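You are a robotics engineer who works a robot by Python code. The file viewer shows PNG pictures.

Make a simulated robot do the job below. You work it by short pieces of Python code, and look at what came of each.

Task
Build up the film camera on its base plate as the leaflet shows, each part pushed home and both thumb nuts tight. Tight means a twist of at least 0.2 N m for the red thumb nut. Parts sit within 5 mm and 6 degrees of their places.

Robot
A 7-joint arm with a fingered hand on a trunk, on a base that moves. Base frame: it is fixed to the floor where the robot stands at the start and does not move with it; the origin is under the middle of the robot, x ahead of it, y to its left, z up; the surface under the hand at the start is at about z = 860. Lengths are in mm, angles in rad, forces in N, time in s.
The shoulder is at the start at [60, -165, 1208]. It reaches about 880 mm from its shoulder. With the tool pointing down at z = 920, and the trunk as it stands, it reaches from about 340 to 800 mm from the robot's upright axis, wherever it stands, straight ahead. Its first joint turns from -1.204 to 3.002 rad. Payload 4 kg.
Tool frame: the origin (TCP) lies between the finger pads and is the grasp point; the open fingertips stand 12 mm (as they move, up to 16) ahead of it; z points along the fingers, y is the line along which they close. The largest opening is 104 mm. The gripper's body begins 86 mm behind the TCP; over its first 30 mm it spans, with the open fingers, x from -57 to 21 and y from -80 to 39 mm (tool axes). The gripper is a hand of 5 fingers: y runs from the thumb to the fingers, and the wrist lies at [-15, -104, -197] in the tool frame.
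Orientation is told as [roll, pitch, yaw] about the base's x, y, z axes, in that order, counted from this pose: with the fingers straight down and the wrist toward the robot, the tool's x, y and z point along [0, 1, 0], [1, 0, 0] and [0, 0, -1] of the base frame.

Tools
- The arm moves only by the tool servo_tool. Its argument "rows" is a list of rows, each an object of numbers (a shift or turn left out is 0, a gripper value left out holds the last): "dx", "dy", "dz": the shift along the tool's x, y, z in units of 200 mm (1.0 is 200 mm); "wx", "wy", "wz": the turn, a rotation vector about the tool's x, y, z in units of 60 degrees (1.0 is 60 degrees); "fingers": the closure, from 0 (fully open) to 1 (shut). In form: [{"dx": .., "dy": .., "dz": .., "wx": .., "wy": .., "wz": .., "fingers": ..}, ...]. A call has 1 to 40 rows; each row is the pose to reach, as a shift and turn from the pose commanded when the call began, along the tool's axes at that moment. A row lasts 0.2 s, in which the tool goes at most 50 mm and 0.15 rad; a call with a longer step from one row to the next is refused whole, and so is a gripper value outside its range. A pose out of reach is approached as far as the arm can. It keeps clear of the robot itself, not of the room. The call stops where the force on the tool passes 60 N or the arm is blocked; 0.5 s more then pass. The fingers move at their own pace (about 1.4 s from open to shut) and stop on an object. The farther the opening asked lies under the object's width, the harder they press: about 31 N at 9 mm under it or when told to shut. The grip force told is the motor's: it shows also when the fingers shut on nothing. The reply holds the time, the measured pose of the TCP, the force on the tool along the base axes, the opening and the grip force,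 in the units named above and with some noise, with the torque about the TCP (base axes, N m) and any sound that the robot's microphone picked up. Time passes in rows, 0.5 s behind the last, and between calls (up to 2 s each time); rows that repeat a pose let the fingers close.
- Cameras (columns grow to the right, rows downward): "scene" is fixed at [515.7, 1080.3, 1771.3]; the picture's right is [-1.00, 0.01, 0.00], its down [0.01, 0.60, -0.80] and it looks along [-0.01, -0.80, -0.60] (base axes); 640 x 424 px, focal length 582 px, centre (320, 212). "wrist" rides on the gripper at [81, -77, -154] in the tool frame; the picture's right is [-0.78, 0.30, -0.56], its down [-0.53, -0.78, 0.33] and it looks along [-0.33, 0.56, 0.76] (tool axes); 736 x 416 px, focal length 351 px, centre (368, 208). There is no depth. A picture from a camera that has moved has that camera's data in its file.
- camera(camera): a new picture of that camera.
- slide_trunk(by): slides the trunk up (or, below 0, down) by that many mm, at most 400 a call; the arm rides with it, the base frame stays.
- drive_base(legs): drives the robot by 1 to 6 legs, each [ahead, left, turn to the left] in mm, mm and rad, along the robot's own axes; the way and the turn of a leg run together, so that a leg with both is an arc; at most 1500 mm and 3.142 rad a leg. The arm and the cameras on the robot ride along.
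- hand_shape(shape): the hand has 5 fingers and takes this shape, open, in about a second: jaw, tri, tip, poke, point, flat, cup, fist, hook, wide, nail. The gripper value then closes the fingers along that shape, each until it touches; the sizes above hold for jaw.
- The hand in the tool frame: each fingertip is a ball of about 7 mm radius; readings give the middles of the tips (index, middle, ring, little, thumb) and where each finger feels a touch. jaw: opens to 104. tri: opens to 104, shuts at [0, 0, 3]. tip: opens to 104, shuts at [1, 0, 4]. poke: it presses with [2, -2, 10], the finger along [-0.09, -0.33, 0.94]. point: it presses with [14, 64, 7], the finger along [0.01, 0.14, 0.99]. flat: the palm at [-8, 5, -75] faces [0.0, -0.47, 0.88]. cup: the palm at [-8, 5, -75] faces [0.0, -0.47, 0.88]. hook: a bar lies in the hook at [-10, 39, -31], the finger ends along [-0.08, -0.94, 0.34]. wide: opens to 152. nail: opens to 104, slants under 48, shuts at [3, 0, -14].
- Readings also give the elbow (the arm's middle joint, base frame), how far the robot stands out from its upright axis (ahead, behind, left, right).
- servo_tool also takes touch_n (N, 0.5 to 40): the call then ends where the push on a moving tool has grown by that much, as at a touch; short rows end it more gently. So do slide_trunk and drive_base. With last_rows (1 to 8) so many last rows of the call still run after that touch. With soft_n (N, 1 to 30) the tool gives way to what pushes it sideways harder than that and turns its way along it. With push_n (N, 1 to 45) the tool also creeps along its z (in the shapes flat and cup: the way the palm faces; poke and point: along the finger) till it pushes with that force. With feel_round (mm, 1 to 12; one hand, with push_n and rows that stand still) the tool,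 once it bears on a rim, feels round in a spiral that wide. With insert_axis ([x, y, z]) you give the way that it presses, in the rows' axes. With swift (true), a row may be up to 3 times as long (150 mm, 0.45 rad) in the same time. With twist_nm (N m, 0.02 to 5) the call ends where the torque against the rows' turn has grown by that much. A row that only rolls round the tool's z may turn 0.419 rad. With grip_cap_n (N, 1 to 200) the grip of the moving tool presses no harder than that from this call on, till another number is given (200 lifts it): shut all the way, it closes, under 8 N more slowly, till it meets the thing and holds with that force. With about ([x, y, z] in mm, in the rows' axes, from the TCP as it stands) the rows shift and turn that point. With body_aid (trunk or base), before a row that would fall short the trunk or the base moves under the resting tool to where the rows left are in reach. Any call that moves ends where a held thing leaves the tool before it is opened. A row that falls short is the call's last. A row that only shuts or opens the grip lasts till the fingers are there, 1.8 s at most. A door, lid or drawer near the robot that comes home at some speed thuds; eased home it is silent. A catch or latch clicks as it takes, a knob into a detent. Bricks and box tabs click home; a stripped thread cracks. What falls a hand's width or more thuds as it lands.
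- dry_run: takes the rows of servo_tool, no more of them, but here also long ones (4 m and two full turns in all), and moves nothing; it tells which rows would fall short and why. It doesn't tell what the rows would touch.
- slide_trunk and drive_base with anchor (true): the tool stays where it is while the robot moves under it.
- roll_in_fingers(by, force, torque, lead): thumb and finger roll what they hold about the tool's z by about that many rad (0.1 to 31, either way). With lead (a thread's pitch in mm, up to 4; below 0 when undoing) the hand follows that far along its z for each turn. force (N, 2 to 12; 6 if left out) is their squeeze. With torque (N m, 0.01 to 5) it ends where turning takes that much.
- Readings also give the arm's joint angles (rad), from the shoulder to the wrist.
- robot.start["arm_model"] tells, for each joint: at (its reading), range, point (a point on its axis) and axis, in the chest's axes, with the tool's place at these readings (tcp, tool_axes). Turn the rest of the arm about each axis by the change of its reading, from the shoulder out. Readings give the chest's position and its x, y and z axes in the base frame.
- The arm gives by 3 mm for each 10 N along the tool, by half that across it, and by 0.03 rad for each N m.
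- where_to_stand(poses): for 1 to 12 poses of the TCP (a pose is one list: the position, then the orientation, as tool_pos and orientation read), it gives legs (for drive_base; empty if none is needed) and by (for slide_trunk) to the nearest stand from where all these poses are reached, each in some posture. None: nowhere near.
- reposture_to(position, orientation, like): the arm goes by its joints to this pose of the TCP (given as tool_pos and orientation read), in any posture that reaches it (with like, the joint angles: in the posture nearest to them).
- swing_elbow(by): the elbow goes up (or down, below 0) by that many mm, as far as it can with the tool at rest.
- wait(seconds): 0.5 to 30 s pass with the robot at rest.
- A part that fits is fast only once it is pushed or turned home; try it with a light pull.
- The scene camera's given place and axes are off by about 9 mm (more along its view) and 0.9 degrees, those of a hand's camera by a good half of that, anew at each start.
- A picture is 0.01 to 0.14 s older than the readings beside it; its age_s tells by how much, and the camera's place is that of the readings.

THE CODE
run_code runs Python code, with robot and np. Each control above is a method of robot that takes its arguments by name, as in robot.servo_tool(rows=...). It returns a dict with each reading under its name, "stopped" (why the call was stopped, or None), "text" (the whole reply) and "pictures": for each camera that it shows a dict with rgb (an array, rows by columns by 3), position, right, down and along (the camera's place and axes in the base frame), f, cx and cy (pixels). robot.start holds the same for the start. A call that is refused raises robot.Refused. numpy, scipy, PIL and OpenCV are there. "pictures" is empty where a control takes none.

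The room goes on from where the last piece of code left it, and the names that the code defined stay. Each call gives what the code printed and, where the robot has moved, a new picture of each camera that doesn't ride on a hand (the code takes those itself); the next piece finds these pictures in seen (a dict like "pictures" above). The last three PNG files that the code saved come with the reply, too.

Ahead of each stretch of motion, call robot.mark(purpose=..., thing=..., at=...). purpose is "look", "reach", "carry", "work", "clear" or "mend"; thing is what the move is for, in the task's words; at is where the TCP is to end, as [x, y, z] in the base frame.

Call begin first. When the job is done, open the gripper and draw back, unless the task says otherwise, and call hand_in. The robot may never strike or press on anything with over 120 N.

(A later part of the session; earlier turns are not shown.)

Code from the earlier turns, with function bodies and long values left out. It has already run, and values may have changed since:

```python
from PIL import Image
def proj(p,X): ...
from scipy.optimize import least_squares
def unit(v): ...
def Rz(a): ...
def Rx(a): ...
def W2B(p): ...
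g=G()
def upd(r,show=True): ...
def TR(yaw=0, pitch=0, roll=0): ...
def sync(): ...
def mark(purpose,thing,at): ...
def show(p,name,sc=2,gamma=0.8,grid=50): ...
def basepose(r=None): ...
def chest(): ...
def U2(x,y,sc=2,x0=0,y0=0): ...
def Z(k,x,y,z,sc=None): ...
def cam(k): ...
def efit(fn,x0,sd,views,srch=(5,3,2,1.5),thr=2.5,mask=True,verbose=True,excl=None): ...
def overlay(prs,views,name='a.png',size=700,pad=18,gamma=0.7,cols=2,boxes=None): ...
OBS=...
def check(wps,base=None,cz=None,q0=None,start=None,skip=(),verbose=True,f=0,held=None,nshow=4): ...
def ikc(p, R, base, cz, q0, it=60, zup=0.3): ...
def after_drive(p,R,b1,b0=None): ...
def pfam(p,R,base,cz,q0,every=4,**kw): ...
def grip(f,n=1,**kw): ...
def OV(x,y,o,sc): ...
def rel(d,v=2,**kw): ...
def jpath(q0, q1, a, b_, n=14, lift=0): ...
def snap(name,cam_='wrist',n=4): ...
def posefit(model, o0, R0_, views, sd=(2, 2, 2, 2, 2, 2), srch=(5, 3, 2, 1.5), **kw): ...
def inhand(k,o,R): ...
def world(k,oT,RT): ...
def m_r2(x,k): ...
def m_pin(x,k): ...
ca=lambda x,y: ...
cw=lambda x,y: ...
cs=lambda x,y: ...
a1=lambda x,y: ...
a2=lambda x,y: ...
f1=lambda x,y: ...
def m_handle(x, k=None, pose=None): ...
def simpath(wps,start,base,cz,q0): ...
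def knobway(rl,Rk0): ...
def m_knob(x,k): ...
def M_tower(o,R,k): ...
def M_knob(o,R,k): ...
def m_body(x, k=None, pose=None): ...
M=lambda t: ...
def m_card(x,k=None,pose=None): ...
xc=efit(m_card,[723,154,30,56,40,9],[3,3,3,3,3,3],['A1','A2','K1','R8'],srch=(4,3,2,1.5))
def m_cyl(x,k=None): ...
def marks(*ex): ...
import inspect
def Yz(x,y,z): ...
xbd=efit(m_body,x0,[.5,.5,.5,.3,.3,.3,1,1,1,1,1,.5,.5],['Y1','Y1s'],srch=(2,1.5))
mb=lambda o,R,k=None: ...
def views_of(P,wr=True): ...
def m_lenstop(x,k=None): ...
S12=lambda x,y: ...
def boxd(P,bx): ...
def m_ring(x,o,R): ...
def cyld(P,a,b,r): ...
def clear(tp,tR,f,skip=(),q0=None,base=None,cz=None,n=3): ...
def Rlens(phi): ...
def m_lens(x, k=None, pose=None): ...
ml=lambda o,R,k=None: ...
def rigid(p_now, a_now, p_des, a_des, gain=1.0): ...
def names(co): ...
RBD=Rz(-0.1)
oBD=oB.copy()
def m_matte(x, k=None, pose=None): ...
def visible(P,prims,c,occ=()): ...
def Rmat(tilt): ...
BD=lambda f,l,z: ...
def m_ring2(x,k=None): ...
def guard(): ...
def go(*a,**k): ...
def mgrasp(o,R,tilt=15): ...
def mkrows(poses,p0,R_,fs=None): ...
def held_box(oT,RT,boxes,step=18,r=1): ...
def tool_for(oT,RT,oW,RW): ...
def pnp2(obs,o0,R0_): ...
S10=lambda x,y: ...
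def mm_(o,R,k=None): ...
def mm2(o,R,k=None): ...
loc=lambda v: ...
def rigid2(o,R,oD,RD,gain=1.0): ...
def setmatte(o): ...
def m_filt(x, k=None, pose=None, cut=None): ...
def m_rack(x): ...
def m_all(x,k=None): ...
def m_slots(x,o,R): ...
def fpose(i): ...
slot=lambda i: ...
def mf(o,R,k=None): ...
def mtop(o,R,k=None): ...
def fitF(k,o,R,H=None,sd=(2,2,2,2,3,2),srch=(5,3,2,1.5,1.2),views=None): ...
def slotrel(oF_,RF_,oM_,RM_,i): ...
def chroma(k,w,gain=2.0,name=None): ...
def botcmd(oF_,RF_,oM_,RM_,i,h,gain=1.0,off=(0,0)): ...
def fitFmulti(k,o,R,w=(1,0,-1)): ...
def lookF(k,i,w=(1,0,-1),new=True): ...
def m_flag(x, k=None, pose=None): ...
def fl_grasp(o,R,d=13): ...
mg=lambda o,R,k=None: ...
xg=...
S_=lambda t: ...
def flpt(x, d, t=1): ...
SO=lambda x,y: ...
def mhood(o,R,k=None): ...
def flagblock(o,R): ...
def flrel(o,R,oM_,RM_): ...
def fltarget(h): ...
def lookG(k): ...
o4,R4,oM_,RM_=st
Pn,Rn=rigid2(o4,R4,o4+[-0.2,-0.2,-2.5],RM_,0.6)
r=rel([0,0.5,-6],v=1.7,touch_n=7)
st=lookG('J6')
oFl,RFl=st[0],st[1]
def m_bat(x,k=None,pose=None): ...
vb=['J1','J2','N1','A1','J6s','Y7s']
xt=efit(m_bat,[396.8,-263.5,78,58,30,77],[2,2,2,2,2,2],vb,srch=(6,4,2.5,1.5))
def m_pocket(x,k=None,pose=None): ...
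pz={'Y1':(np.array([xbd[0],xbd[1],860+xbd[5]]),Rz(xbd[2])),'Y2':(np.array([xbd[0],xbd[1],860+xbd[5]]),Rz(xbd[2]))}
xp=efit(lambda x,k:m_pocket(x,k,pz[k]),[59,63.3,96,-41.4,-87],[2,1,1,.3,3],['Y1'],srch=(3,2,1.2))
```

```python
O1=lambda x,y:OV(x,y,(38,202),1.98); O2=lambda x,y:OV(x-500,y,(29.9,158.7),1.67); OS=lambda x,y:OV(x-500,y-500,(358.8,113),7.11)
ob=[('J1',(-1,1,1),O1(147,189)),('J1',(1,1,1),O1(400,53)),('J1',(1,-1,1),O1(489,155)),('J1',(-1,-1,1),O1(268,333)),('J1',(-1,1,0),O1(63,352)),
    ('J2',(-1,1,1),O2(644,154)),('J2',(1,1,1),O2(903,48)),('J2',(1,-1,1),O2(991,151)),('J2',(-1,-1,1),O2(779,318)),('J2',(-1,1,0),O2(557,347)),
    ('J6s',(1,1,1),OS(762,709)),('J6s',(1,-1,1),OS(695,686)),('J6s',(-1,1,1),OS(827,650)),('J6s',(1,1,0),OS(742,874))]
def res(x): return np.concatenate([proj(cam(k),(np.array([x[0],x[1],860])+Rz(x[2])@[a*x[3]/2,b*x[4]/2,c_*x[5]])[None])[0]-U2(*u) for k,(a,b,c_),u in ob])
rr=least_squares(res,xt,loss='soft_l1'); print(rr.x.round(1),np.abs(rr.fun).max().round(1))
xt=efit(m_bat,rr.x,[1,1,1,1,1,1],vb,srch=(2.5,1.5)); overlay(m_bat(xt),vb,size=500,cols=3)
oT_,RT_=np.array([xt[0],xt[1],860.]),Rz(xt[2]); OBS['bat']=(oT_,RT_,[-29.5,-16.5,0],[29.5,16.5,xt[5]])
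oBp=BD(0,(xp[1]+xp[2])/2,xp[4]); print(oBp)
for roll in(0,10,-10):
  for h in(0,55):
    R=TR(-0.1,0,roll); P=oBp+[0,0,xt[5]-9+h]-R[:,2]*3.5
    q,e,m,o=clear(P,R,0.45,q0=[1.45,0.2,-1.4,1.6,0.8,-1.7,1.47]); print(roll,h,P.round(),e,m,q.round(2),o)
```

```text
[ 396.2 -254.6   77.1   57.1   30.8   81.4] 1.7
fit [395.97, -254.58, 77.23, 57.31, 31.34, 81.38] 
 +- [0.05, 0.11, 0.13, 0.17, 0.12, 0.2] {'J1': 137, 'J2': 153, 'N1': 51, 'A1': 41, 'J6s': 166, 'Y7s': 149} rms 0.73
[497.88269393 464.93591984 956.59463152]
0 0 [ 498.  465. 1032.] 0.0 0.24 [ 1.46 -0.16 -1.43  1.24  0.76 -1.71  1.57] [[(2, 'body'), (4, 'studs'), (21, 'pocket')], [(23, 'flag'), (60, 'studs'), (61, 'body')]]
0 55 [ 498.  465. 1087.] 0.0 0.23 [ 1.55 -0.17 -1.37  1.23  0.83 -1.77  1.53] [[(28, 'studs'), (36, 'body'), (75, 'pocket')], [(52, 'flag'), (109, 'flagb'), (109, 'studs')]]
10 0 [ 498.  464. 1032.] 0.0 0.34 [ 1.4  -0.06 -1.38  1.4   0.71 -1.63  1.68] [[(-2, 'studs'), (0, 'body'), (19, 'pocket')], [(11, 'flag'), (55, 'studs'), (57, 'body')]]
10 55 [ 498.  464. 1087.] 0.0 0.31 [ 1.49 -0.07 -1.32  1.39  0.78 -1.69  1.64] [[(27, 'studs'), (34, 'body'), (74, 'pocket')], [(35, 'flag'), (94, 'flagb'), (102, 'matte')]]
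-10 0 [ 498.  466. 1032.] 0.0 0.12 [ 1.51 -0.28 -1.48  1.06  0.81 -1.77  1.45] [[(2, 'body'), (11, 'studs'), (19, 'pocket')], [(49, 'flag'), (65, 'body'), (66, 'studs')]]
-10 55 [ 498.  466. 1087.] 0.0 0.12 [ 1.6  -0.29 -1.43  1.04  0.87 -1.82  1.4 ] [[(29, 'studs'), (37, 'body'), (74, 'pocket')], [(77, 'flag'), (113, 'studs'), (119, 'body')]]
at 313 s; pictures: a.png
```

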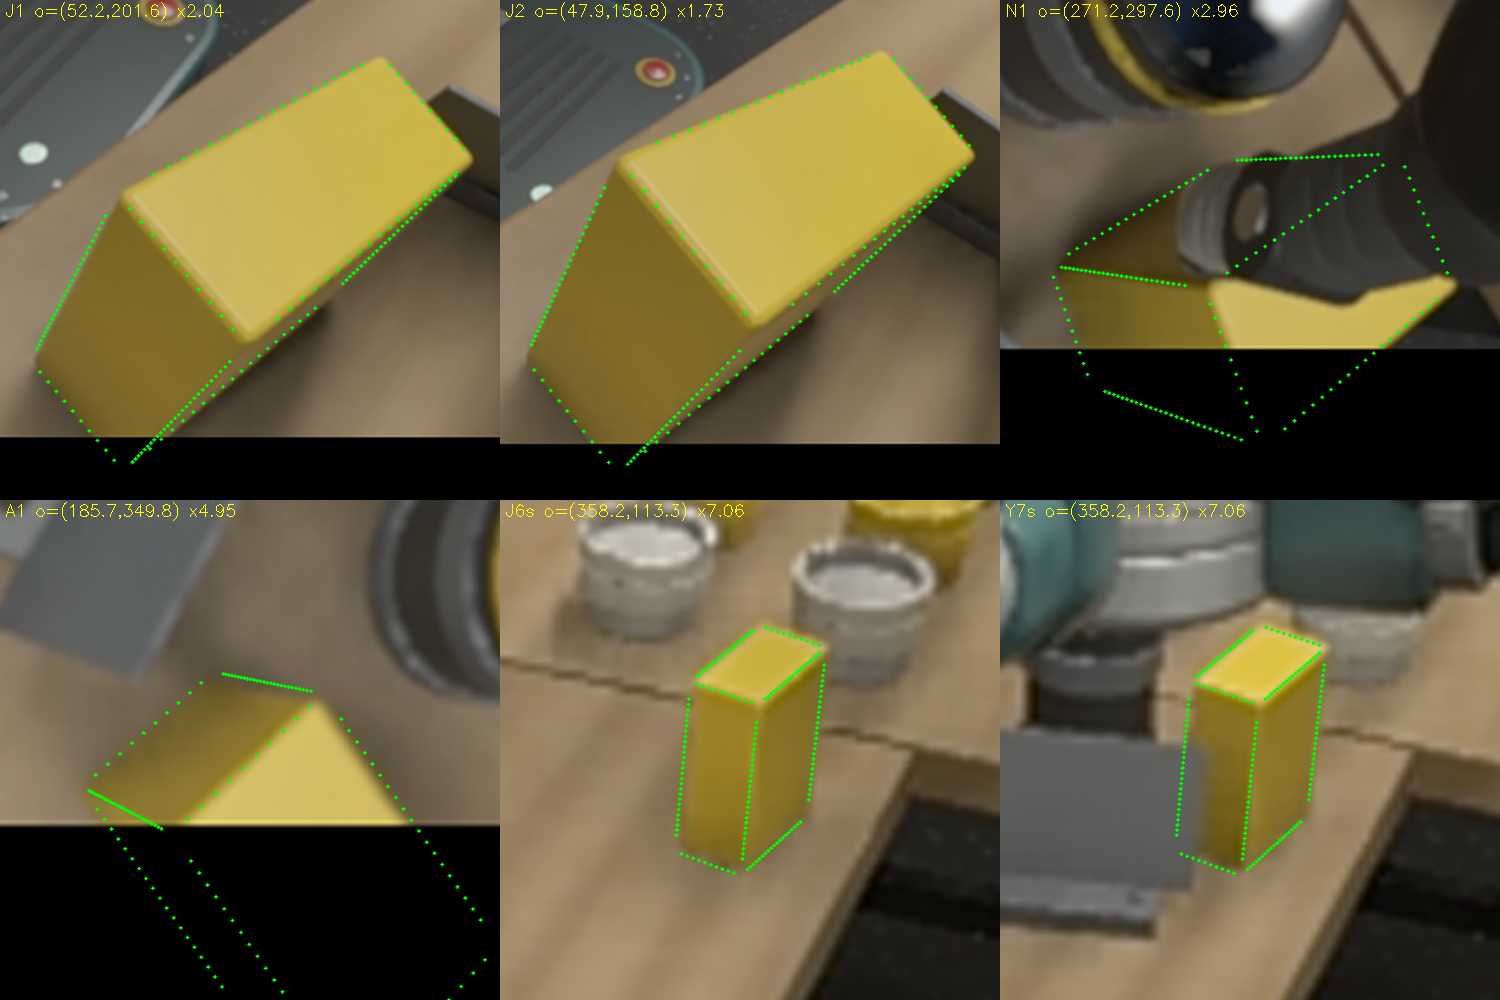

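```python
def bgrasp(o,R,roll=0): Rt=R@TR(0,0,roll); return o+R@[0,0,xt[5]-8.5]-Rt[:,2]*3.5,Rt
Gb,Rb_=bgrasp(oT_,RT_,-4); Pb,Rbp=bgrasp(oBp,RBD,-4); print(Gb,Pb)
q0=check([(g.cp+[0,-25,35],g.cR),(Gb+[10,30,90],Rb_),(Gb+[0,0,35],Rb_),(Gb,Rb_)],f=0.3,skip=('bat','flag'))
for b,cz in(((1.3,112.7,15),1226),((1.3,112.7,15),1330),((1.3,112.7,15),1400),((-30,230,10),1226),((-30,230,10),1300),((-40,300,5),1260)):
    print(b,cz)
    p1,R1=after_drive(Gb+[0,0,60],Rb_,b); p1=p1+[0,0,cz-1226]
    check([([380,60,1120],TR(40)),([400,380,1130],Rbp),(Pb+[0,5,85],Rbp),(Pb+[0,0,50],Rbp),(Pb,Rbp)],start=(p1,R1),q0=q0,base=np.array(b),cz=cz,f=0.45,skip=('bat',),nshow=3)
```

```text
[ 395.72954424 -254.52336937  936.37217475] [ 497.88312005  465.18006713 1032.96680627]
ik err 0.000 margin (0.38, 5) q [ 0.94  1.96 -1.49  1.81  2.48 -0.91 -1.75] elbow [  98. -361. 1298.]
    arm [('cups', 112, 22, 0.96), ('flagb', 126, 22, 0.0), ('matte', 136, 22, 0.0), ('greenT', 144, 22, 0.0)]
    hand [('greenT', 50, 13, 0.0), ('cups', 51, 52, 0.96), ('orangeT', 54, 13, 0.0), ('flagb', 54, 52, 0.0)]
(1.3, 112.7, 15) 1226
ik err 1.309 margin (0.02, 1) q [-1.13  2.55  1.29  1.71  1.25 -1.51  2.05] elbow [ 403. -126. 1347.]
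    arm [('body', 63, 22, 0.97), ('studs', 63, 22, 0.97), ('pocket', 104, 22, 0.97)]
    hand [('body', 2, 13, 0.97), ('studs', 7, 31, 0.97), ('flag', 15, 13, 0.43)]
(1.3, 112.7, 15) 1330
ik err 1.460 margin (0.02, 1) q [-1.13  2.55  1.13  1.77  1.12 -1.41  2.23] elbow [ 403. -126. 1448.]
    arm [('body', 63, 22, 0.97), ('studs', 63, 22, 0.97), ('pocket', 104, 22, 0.97)]
    hand [('body', 2, 13, 0.97), ('studs', 7, 31, 0.97), ('flag', 15, 13, 0.42)]
(1.3, 112.7, 15) 1400
ik err 0.131 margin (0.02, 4) q [ 1.07 -0.25 -1.4   1.01  0.36 -1.56  1.48] elbow [ 350.  147. 1249.]
    arm [('body', 63, 22, 0.97), ('studs', 63, 22, 0.97), ('flag', 93, 6, 0.97)]
    hand [('body', 2, 13, 0.97), ('studs', 7, 31, 0.97), ('flag', 15, 13, 0.42)]
(-30, 230, 10) 1226
ik err 0.966 margin (0.02, 1) q [-1.13  2.55  1.25  1.78  1.2  -1.43  1.89] elbow [ 349.  -43. 1346.]
    arm [('body', 63, 22, 0.97), ('studs', 63, 22, 0.97), ('pocket', 104, 22, 0.97)]
    hand [('body', 2, 13, 0.97), ('studs', 7, 31, 0.97), ('flag', 15, 13, 0.38)]
(-30, 230, 10) 1300
ik err 1.080 margin (0.02, 1) q [-1.13  2.55  1.13  1.82  1.09 -1.34  2.03] elbow [ 350.  -43. 1418.]
    arm [('body', 63, 22, 0.97), ('studs', 63, 22, 0.97), ('pocket', 104, 22, 0.97)]
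    hand [('body', 2, 13, 0.97), ('studs', 7, 31, 0.97), ('flag', 15, 13, 0.36)]
(-40, 300, 5) 1260
ik err 0.874 margin (0.02, 1) q [-1.13  2.55  1.18  1.85  1.12 -1.33  1.87] elbow [ 314.   -5. 1379.]
    arm [('body', 63, 22, 0.97), ('studs', 63, 22, 0.97), ('pocket', 104, 22, 0.97)]
    hand [('body', 2, 13, 0.97), ('studs', 7, 31, 0.97), ('flag', 15, 13, 0.36)]
at 313 s; pictures: none, as the robot has not moved
```

```python
hb_=[(x,y,z,2) for x in(-14,14) for y in(-27,27) for z in(20,50,75)]
for b,cz in(((1.3,112.7,15),1226),((1.3,112.7,15),1300),((1.3,112.7,15),1350),((-20,200,12),1300)):
    print(b,cz)
    p1,R1=after_drive(Gb+[0,0,25],Rb_,b); p1=p1+[0,0,cz-1226]
    check([([455,-80,1170],TR(35,0,5)),([490,130,1222],TR(5,0,10)),([498,400,1170],TR(0,0,3)),(Pb+[0,6,100],Rbp),(Pb+[0,0,50],Rbp),(Pb,Rbp)],start=(p1,R1),q0=q0,base=np.array(b),cz=cz,f=0.45,skip=('bat',),nshow=3,held=hb_)
```

```text
(1.3, 112.7, 15) 1226
ik err 1.309 margin (0.02, 1) q [-1.13  2.55  1.29  1.71  1.25 -1.51  2.05] elbow [ 403. -126. 1347.]
    arm [('body', 63, 22, 0.97), ('studs', 63, 22, 0.97), ('pocket', 104, 22, 0.97)]
    hand [('body', 2, 13, 0.97), ('studs', 7, 31, 0.97), ('pocket', 20, 0, 0.97)]
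    held [('pocket', -10, 8, 0.93), ('body', -2, 5, 0.97), ('studs', 11, 5, 0.85)]
(1.3, 112.7, 15) 1300
ik err 1.408 margin (0.02, 1) q [-1.13  2.55  1.18  1.75  1.16 -1.43  2.18] elbow [ 403. -126. 1419.]
    arm [('body', 63, 22, 0.97), ('studs', 63, 22, 0.97), ('pocket', 104, 22, 0.97)]
    hand [('body', 2, 13, 0.97), ('studs', 7, 31, 0.97), ('pocket', 20, 0, 0.97)]
    held [('pocket', -10, 8, 0.92), ('body', -2, 5, 0.97), ('studs', 11, 5, 0.84)]
(1.3, 112.7, 15) 1350
ik err 1.498 margin (0.02, 1) q [-1.13  2.55  1.11  1.77  1.09 -1.39  2.27] elbow [ 404. -127. 1467.]
    arm [('body', 63, 22, 0.97), ('studs', 63, 22, 0.97), ('pocket', 104, 22, 0.97)]
    hand [('body', 2, 13, 0.97), ('studs', 7, 31, 0.97), ('pocket', 20, 0, 0.97)]
    held [('pocket', -10, 8, 0.92), ('body', -2, 5, 0.97), ('studs', 11, 5, 0.84)]
(-20, 200, 12) 1300
ik err 1.140 margin (0.02, 1) q [-1.13  2.55  1.14  1.8   1.11 -1.37  2.07] elbow [ 369.  -60. 1418.]
    arm [('body', 63, 22, 0.97), ('studs', 63, 22, 0.97), ('pocket', 104, 22, 0.97)]
    hand [('body', 2, 13, 0.97), ('studs', 7, 31, 0.97), ('pocket', 20, 0, 0.97)]
    held [('pocket', -10, 8, 0.92), ('body', -2, 5, 0.97), ('studs', 10, 5, 0.82)]
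at 313 s; pictures: none, as the robot has not moved
```

```python
wpick=[(g.cp+[0,-25,35],g.cR),(Gb+[10,30,90],Rb_),(Gb+[0,0,35],Rb_),(Gb,Rb_)]
wcar=[(Gb+[0,0,60],Rb_),([455,-80,1150],TR(35,0,8)),([490,130,1218],TR(5,0,18)),([498,400,1170],TR(0,0,3)),(Pb+[0,6,100],Rbp),(Pb+[0,0,50],Rbp),(Pb,Rbp)]
r=go(wpick+wcar,dry=True)
```

```text
40 rows: every row is in reach
fingertips at the last pose, as now bent (base frame): [[648.0, 244.0, 1029.0], [640.0, 229.0, 1029.0], [628.0, 222.0, 1100.0], [623.0, 211.0, 1106.0], [633.0, 241.0, 1031.0]]
at 313 s; pictures: scene
```

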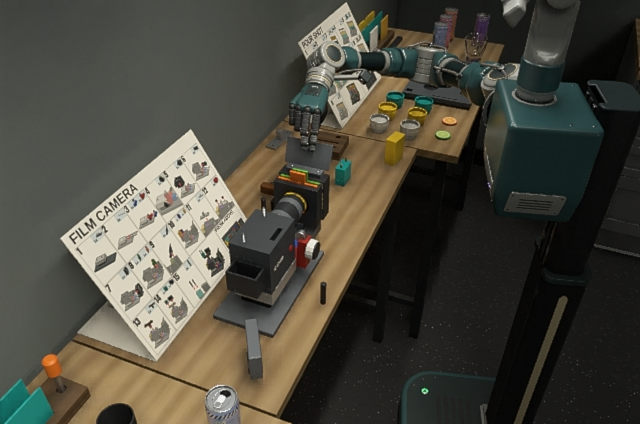

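```python
mark('clear','top flag',g.cp-g.cR[:,2]*35)
r=grip(0.72)
mark('reach','battery',Gb)
wpick=[(g.cp+Rx(20)@[0,0,34],g.cR),(np.array([440,-120,1080.]),TR(85,8,-3)),(Gb+[0,3,60],Rb_),(Gb+[0,0,32],Rb_)]
check(wpick,f=0.3,skip=('flag',))
r=go(wpick,v=42,rnd=22,f=0.24,fspan=(0.25,0.8)); print(g.q,r['fingertips'])
snap('T1'); snap('T1s','scene',6); mt=lambda o,R,k=None:m_bat(xt,k,(o,R))
o1,R1=posefit(mt,oT_,RT_,['T1'],sd=(1.5,1.5,.7,.3,.3,1),srch=(4,2.5,1.5)); print(o1-oT_)
overlay(lambda k:mt(o1,R1) if k=='T1' else mg(*g.flag),['T1','T1s'],size=700)
```

```text
t 314.3 p [ 496.6  144.5 1101.7] rpy [ -2.  -26.9  98.6] F [0.1 0.1 0.4] T [-0.01  0.04  0.  ] open 30.7 grip 0.1 | stop: None
    mean force: [-0.01, -0.26, 0.78] | joints allow a turn about the tool's z of: [3.316, -2.618] | stops so far: 1
ik err 0.000 margin (0.4, 5) q [ 0.96  2.   -1.43  1.83  2.46 -0.98 -1.68] elbow [  85. -358. 1306.]
    arm [('bat', 98, 22, 0.95), ('flagb', 125, 22, 0.0), ('matte', 136, 22, 0.0), ('greenT', 143, 22, 0.0)]
    hand [('bat', 18, 0, 0.95), ('greenT', 51, 13, 0.0), ('flagb', 53, 52, 0.0), ('orangeT', 54, 13, 0.0)]
t 318.2 p [ 394.9 -252.3  968.5] rpy [-4.1  0.  77.3] F [0.1 0.2 0.1] T [-0.03 -0.02  0.03] open 81.3 grip 0.0 | stop: None
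    joints allow a turn about the tool's z of: [1.745, -2.269] | stops so far: 1
[ 0.998  2.009 -1.442  1.89   2.409 -0.951 -1.623] [[9.3, 45.5, 4.6], [-7.2, 45.6, 4.2], [-25.6, -6.8, -56.5], [-37.5, -8.3, -61.9], [0.6, -47.9, 3.1]]
fit [0.84, -0.11, -0.51, -0.22, -0.27, -1.54] 
 +- [0.33, 0.24, 0.6, 0.24, 0.23, 0.33] {'T1': 164} rms 0.61
[ 0.84278829 -0.11222437 -0.50685506]
at 318 s; pictures: scene, a.png
```

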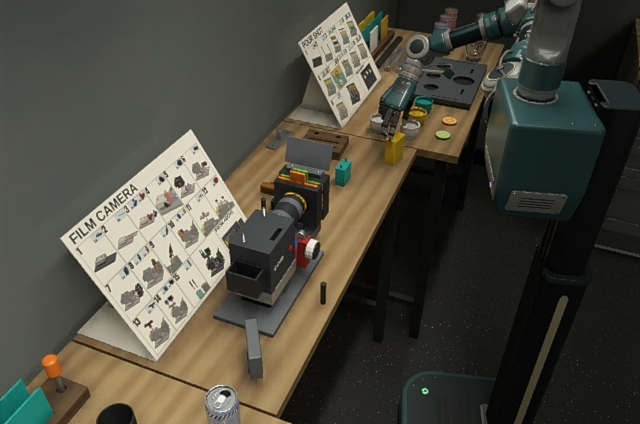

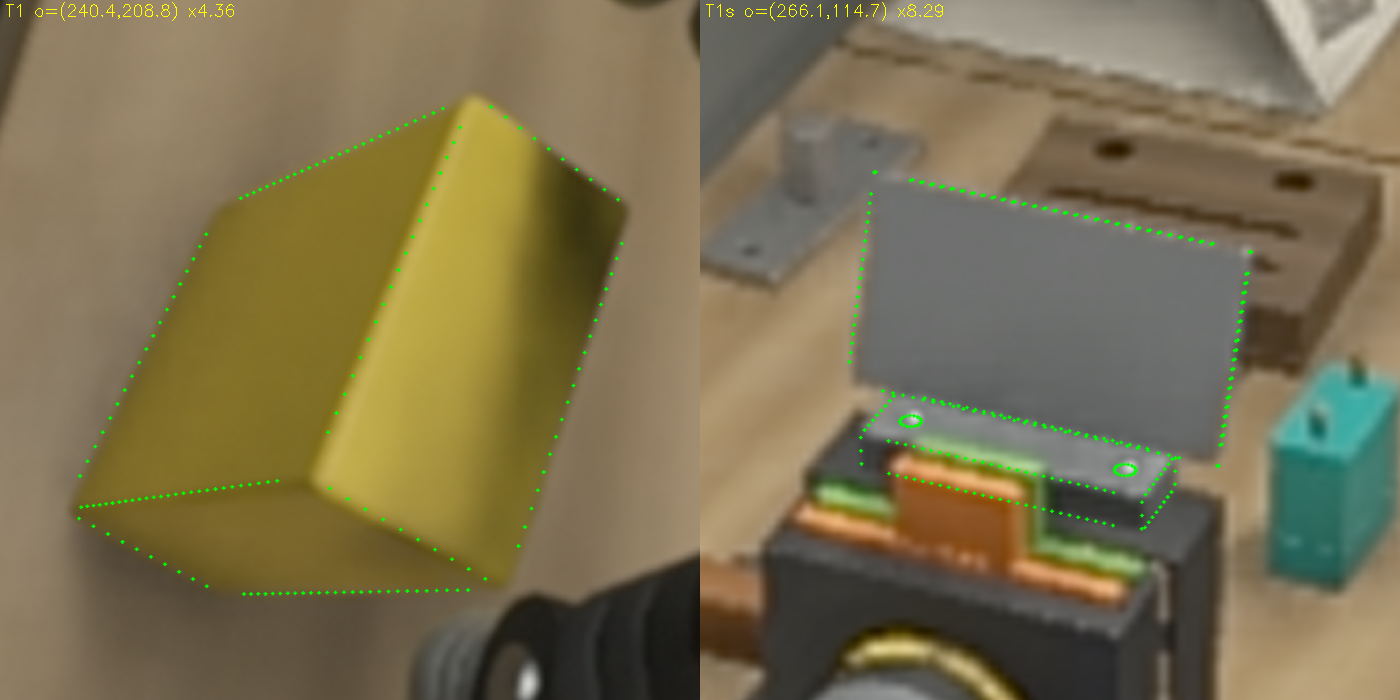

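```python
xt=efit(lambda x,k:m_bat(x,k,(o1,R1)) if k=='T1' else m_bat(x),xt,[.5,.5,1,1,1,.5],vb+['T1'],srch=(2,1.5))
Gb,Rb_=bgrasp(o1,Rz(76.3),-4)
r=go((Gb-(g.p-g.cp)*0.5,Rb_),v=14,touch_n=5)
if not r['stopped']:
    r=grip(1.0,grip_cap_n=18); print(r['fingertips'])
    snap('T2'); o2,R2=posefit(mt,o1,R1,['T2'],sd=(1.5,1.5,.7,.5,.5,1.5),srch=(4,2.5,1.5)); overlay(mt(o2,R2),['T2'],size=600)
    oTb,RTb=inhand('T2',o2,R2); Pb,Rbp=tool_for(oTb,RTb,oBp,RBD); print(oTb.round(1),Pb)
    for cz in(1226,1320): print(cz); pfam(Pb,Rbp,basepose(),cz,[1.46,-0.16,-1.43,1.24,0.76,-1.71,1.57],every=3)
```

```text
fit [395.96, -254.56, 77.28, 57.28, 31.42, 81.36] 
 +- [0.05, 0.1, 0.13, 0.14, 0.1, 0.16] {'J1': 138, 'J2': 150, 'N1': 51, 'A1': 41, 'J6s': 167, 'Y7s': 150, 'T1': 164} rms 0.70
t 320.1 p [ 396.3 -255.7  934.9] rpy [-3.8 -0.1 76.5] F [-0.1 -0.1 -0.3] T [0.03 0.01 0.  ] open 81.3 grip 0.0 | stop: None
    joints allow a turn about the tool's z of: [1.745, -2.269] | stops so far: 1
t 322.0 p [ 394.9 -255.2  933.8] rpy [-3.8 -0.1 76.5] F [ 0.1 -1.5 -0.8] T [-0.04 -0.01  0.01] open 52.4 grip 17.7 | stop: None
    mean force: [0.25, 0.06, -0.18] | touch: [[9.3, 27.8, 4.4], [-8.2, 27.8, 3.8], -, -, [-0.2, -30.6, 3.3]] | joints allow a turn about the tool's z of: [1.745, -2.269] | stops so far: 1
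[[9.4, 32.3, 3.8], [-7.7, 33.0, 3.9], [-24.4, -7.3, -58.6], [-35.8, -7.2, -64.4], [-0.6, -35.3, 2.8]]
fit [-0.59, -1.95, -1.14, 0.07, -0.03, -0.61] 
 +- [0.38, 0.25, 0.66, 0.3, 0.27, 0.31] {'T2': 117} rms 0.52
[ 3.9 -1.1 75.4] [ 498.64793088  465.72139657 1032.08453034]
1226
   [ 2.04 -0.34 -2.2   1.19  1.65 -1.17  1.71] elbow [ 343.  172. 1359.] m 0.06 clr 61 studs
   [ 1.91 -0.26 -2.02  1.19  1.43 -1.32  1.71] elbow [ 369.  156. 1327.] m 0.14 clr 61 studs
   [ 1.77 -0.21 -1.83  1.19  1.22 -1.47  1.67] elbow [ 388.  145. 1287.] m 0.19 clr 61 studs
   [ 1.63 -0.19 -1.63  1.19  1.   -1.61  1.6 ] elbow [ 396.  140. 1244.] m 0.21 clr 61 studs
   [ 1.44 -0.2  -1.38  1.19  0.71 -1.76  1.47] elbow [ 393.  143. 1186.] m 0.20 clr 18 flag
   [ 1.3  -0.24 -1.2   1.19  0.47 -1.84  1.35] elbow [ 379.  151. 1147.] m 0.16 clr 3 flag
   [ 1.18 -0.3  -1.02  1.19  0.23 -1.89  1.21] elbow [ 359.  164. 1113.] m 0.10 clr 18 flag
1320
   [ 1.79 -0.34 -2.2   1.15  1.4  -1.18  1.82] elbow [ 366.  178. 1379.] m 0.06 clr 61 studs
   [ 1.66 -0.27 -2.01  1.15  1.19 -1.33  1.77] elbow [ 384.  161. 1342.] m 0.13 clr 61 studs
   [ 1.53 -0.22 -1.81  1.15  0.98 -1.46  1.7 ] elbow [ 392.  148. 1301.] m 0.18 clr 61 studs
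   [ 1.38 -0.2  -1.61  1.15  0.76 -1.57  1.61] elbow [ 390.  141. 1258.] m 0.20 clr 61 studs
   [ 1.2  -0.22 -1.35  1.15  0.46 -1.68  1.45] elbow [ 372.  142. 1205.] m 0.18 clr 45 flag
   [ 1.07 -0.26 -1.16  1.15  0.23 -1.73  1.31] elbow [ 350.  149. 1170.] m 0.14 clr 39 flag
   [ 0.94 -0.32 -0.98  1.15 -0.01 -1.75  1.17] elbow [ 322.  160. 1143.] m 0.08 clr 57 flag
at 322 s; pictures: scene, a.png
```

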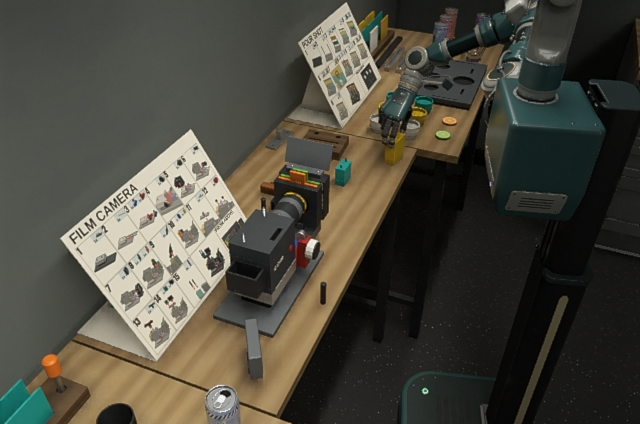

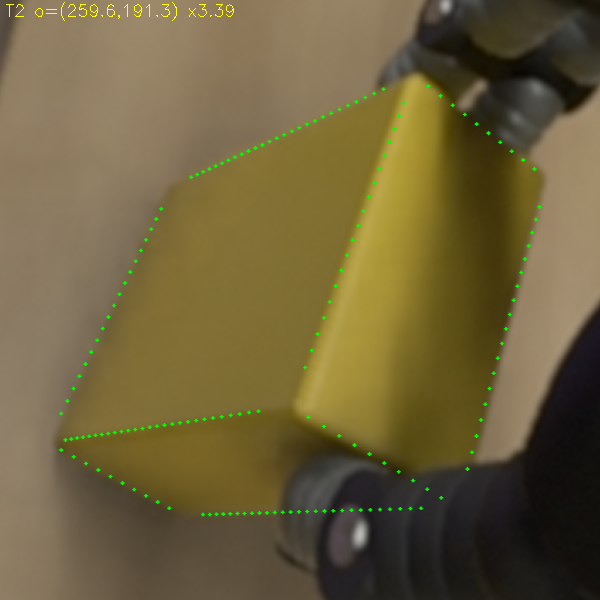

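```python
mark('carry','battery',Pb)
r=upd(robot.slide_trunk(by=95)); sync(); print(chest(),g.q)
hb_=held_box(oTb,RTb,[([-29,-16,0],[29,16,81])],step=16)
Pm_,Rm_=np.array([490,130,1222.]),TR(8,0,8)
qm,e,pts=ikc(Pm_,Rm_,basepose(),chest()[2],[1.3,0.7,-1.1,2.1,1.0,-1.8,1.4]); print(qm.round(2),e,pts[3].round())
wj=jpath(g.q,qm,(g.cp,g.cR),(Pm_,Rm_),n=8,lift=0)
for p,R in wj: print(p.round(),R[:,2].round(2),R[:,1].round(2))
wc=wj[1:]+[([498,380,1185],TR(0,0,2)),(Pb+[0,8,105],Rbp),(Pb+[0,2,52],Rbp)]
q=check(wc,held=hb_,f=0.45,skip=('bat',)); r=go(wc,dry=True)
```

```text
t 323.7 p [ 396.4 -255.4 1029.3] rpy [-3.8 -0.1 76.5] F [-0.3  0.4 -2.6] T [0.04 0.02 0.02] open 50.3 grip 17.9 | stop: None
    touch: [[9.4, 26.7, 4.3], [-7.7, 27.6, 3.9], -, -, [-0.7, -30.2, 3.2]] | stops so far: 1
[   3.16611467  101.94506225 1325.2       ] [ 0.981  1.97  -1.515  1.864  2.431 -0.878 -1.681]
[ 1.75  1.   -1.46  2.25  1.21 -1.47  1.43] 6.284276405410386e-16 [ 361. -242. 1366.]
[ 396. -255. 1029.] [ 0.06 -0.01 -1.  ] [0.23 0.97 0.  ]
[ 402. -185. 1032.] [-0.13  0.02 -0.99] [ 0.29  0.96 -0.02]
[ 410. -125. 1044.] [-0.28 -0.01 -0.96] [ 0.35  0.93 -0.12]
[ 421.  -74. 1065.] [-0.37 -0.07 -0.93] [ 0.44  0.86 -0.24]
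[ 436.  -25. 1091.] [-0.39 -0.11 -0.91] [ 0.58  0.74 -0.34]
[ 455.   24. 1124.] [-0.35 -0.09 -0.93] [ 0.75  0.57 -0.33]
[ 475.   76. 1167.] [-0.22 -0.01 -0.98] [ 0.91  0.37 -0.21]
[ 490.  130. 1222.] [-0.02  0.14 -0.99] [0.99 0.14 0.  ]
ik err 0.000 margin (0.15, 6) q [ 1.39 -0.2  -1.46  1.17  0.7  -1.68  1.52] elbow [ 390.  142. 1268.]
    arm [('flag', 92, 6, 0.97), ('studs', 107, 22, 0.97), ('body', 114, 22, 0.97), ('flagb', 149, 6, 0.97)]
    hand [('studs', 29, 13, 0.97), ('body', 34, 13, 0.97), ('flag', 50, 0, 0.42), ('pocket', 72, 0, 0.97)]
    held [('body', 5, 18, 0.97), ('flag', 6, 66, 0.47), ('pocket', 9, 0, 0.97), ('studs', 14, 12, 0.88)]
26 rows: every row is in reach
fingertips at the last pose, as now bent (base frame): [[676.0, 235.0, 1079.0], [670.0, 220.0, 1080.0], [631.0, 221.0, 1150.0], [626.0, 211.0, 1155.0], [611.0, 252.0, 1080.0]]
at 324 s; pictures: scene
```

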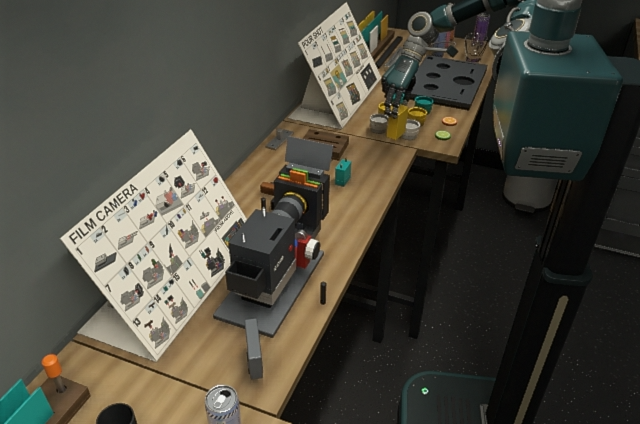

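```python
wj=jpath(g.q,qm,(g.cp,g.cR),(Pm_+[0,0,8],Rm_),n=8,lift=0)
wj=[(p+[0,0,dz],R) for (p,R),dz in zip(wj,[0,15,35,55,70,68,45,0])]
wc=wj[1:]+[([498,380,1190],TR(0,0,2)),(Pb+[0,16,112],Rbp),(Pb+[-1,4,75],Rbp),(Pb+[-1.5,1.5,50],Rbp)]
q=check(wc,held=hb_,f=0.45,skip=('bat',)); r=go(wc,dry=True)
if 'every row' in r['text'] and q[0]>0.5:
    r=go(wc,v=40,rnd=22,hold=1); print(g.q,W2B(r['elbow']))
    snap('T3'); snap('T3s','scene',6); show(cam('T3'),'b.png')
    overlay(lambda k:mt(*world('T3',oTb,RTb))+m_body(xbd,pose=(oBD,RBD))+m_pocket(xp)[:4],['T3','T3s'],size=850,gamma=0.6)
```

```text
ik err 0.000 margin (0.13, 6) q [ 1.37 -0.2  -1.45  1.18  0.68 -1.69  1.52] elbow [ 389.  142. 1264.]
    arm [('flag', 89, 6, 0.98), ('studs', 106, 22, 0.98), ('body', 112, 22, 0.98), ('flagb', 145, 6, 0.98)]
    hand [('studs', 27, 13, 0.98), ('body', 32, 13, 0.98), ('pocket', 70, 0, 0.98), ('flag', 92, 0, 0.41)]
    held [('body', 4, 18, 0.98), ('pocket', 7, 0, 0.98), ('studs', 17, 21, 0.98), ('flag', 34, 18, 0.54)]
27 rows: every row is in reach
fingertips at the last pose, as now bent (base frame): [[674.0, 235.0, 1077.0], [668.0, 220.0, 1078.0], [630.0, 222.0, 1148.0], [624.0, 211.0, 1153.0], [609.0, 252.0, 1078.0]]
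t 325.9 p [ 439.1  -21.6 1172.7] rpy [12.9 19.  49.8] F [-1.  -0.2  1. ] T [ 0.02  0.02 -0.05] open 14.8 grip 0.0 | stop: stopped in row 10: the held thing left the tool; the commanded pose is now the measured one
    joints allow a turn about the tool's z of: [2.967, -2.967] | heard: thud | stops so far: 1 | stopped in row 10: the held thing left the tool; the commanded pose is now the measured one
[ 1.061  1.323 -0.796  2.101  1.742 -1.529  0.253] [ 275.27173714 -325.61853561 1290.        ]
at 326 s; pictures: scene, b.png, a.png
```

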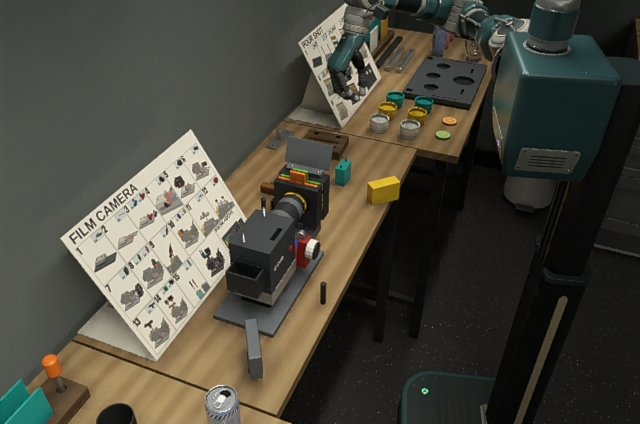

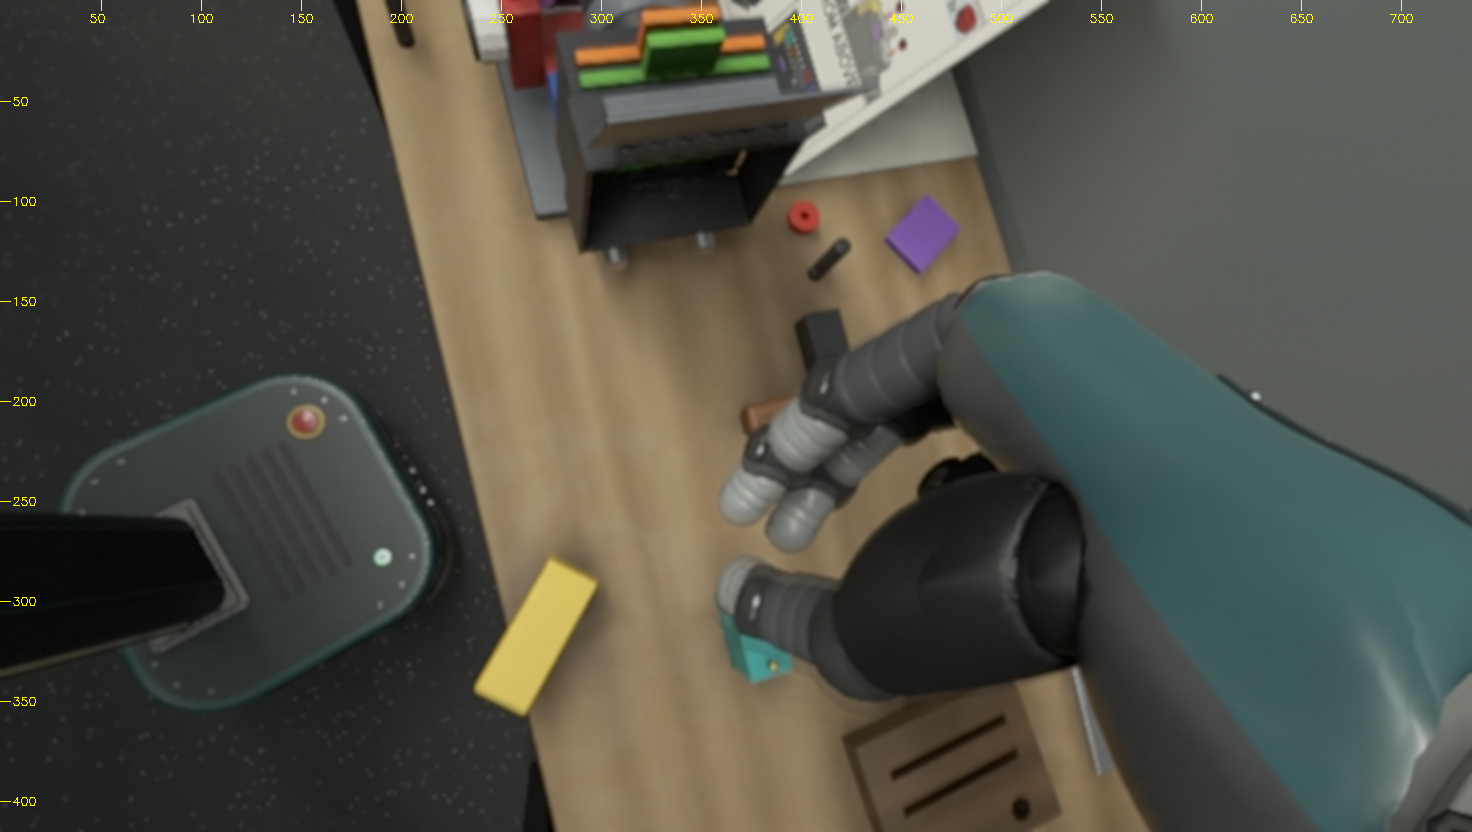

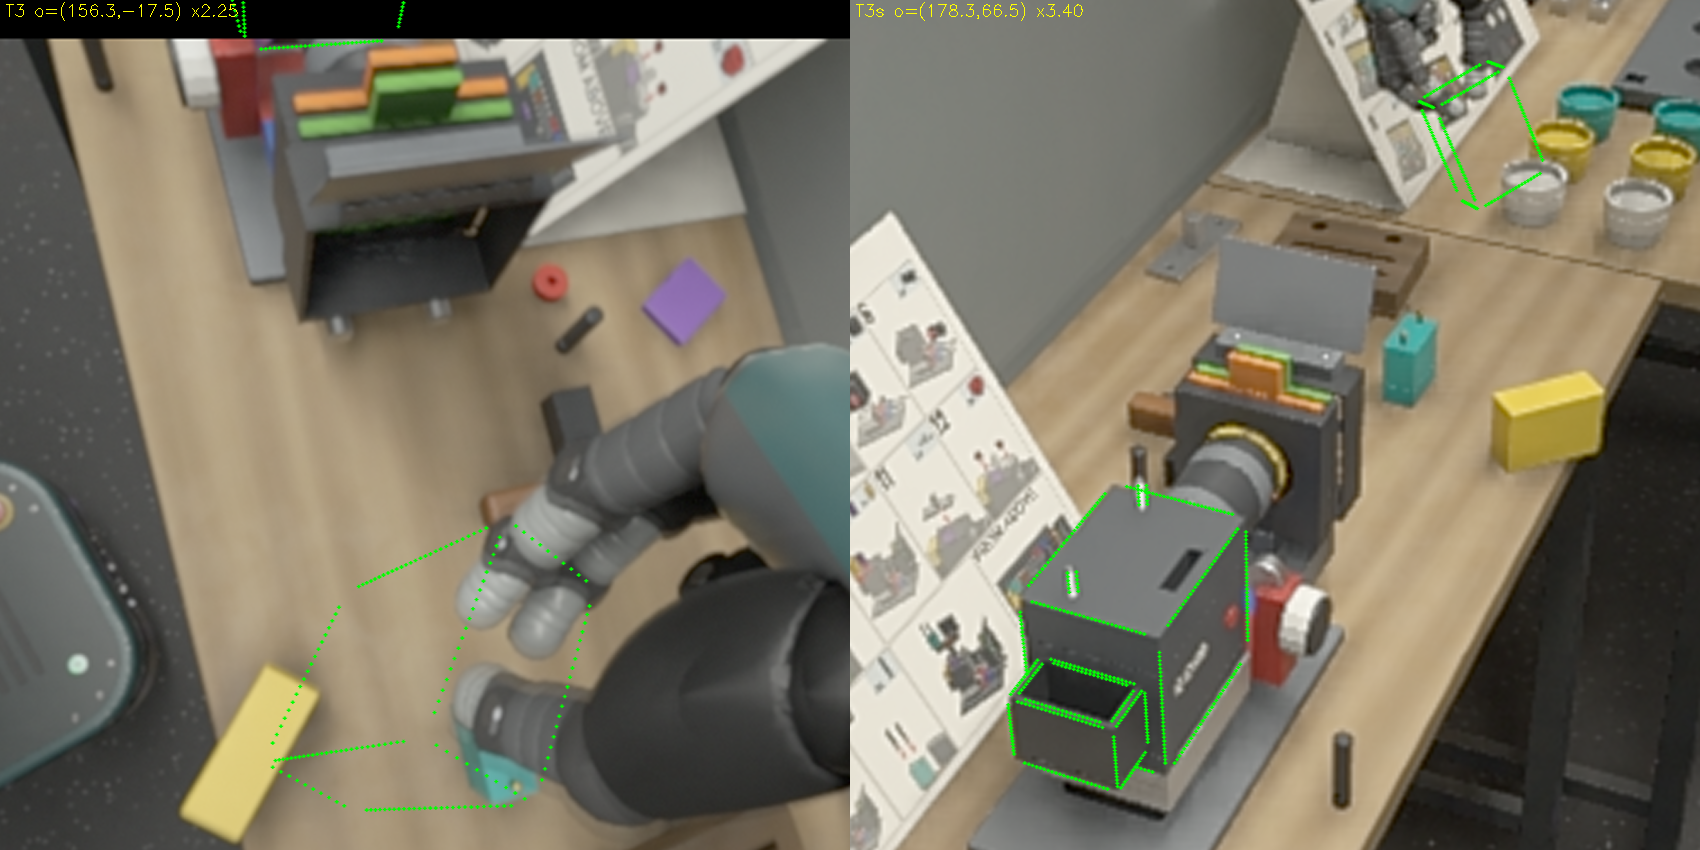

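```python
c=cam('T3'); print([Z('T3',*p,917.3) for p in[(553,556),(599,581),(525,717),(473,691)]])
pts_=np.array([Z('T3',*p,917.3) for p in[(553,556),(599,581),(525,717),(473,691)]]); ctr=pts_.mean(0); dv=unit(pts_[0]+pts_[1]-pts_[2]-pts_[3]); hd=np.degrees(np.arctan2(dv[1],dv[0])); print(ctr,hd)
def m_lying(x,k=None): return [('box',np.array([x[0],x[1],860.]),Rz(x[2]),[-xt[5]/2,-xt[4]/2,0],[xt[5]/2,xt[4]/2,xt[3]])]
xly=efit(m_lying,[ctr[0],ctr[1],hd],[2,2,2],['T3','T3s'],srch=(3,2,1.5))
def m_teal(x,k=None,pose=None):
    f,l,yaw,L,w,h,ps,ph=x; o=np.array([f,l,860.]); R=Rz(yaw)
    if pose is not None: o,R=pose
    return [('box',o,R,[-w/2,-L/2,0],[w/2,L/2,h])]+[('sil',o+R@[0,s*ps,h],o+R@[0,s*ps,h+ph],2.5) for s in(-1,1)]
print(views_of([510,-95,900]))
overlay(m_lying(xly),['T3','T3s'],size=600)
d=np.abs(g.pics['T3s']['flt']-g.pics['T1s']['flt']).max(2); Image.fromarray(np.clip(d*4,0,255).astype(np.uint8)).resize((1280,848)).save('b.png')
```

```text
[array([384.5, -14.5, 917.3]), array([406.6, -36.2, 917.3]), array([348.9, -97.1, 917.3]), array([325.6, -74.4, 917.3])]
[366.4  -55.55 917.3 ] 46.013551693654904
fit [365.21, -55.94, 45.69] 
 +- [0.2, 0.24, 0.33] {'T3': 168, 'T3s': 168} rms 0.70
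[('W0', [5.0, 175.0], 398, ''), ('A1', [208.0, 232.0], 425, ''), ('F1', [192.0, 195.0], 196, ''), ('U2', [580.0, 393.0], 365, 'hand'), ('U3', [588.0, 393.0], 371, 'hand'), ('Y1', [421.0, 262.0], 357, ''), ('Y2', [451.0, 250.0], 330, ''), ('Y3', [429.0, 260.0], 349, ''), ('Y4', [411.0, 282.0], 358, ''), ('G1', [68.0, 371.0], 286, ''), ('G2', [53.0, 366.0], 257, ''), ('G3', [53.0, 366.0], 257, ''), ('H1', [23.0, 356.0], 292, ''), ('H3', [1.0, 350.0], 266, ''), ('J1', [412.0, 265.0], 315, ''), ('J2', [446.0, 253.0], 289, ''), ('T1', [441.0, 167.0], 374, 'hand'), ('T2', [465.0, 149.0], 357, ''), ('T3', [388.0, 310.0], 478, 'hand')]
at 326 s; pictures: a.png, b.png
```

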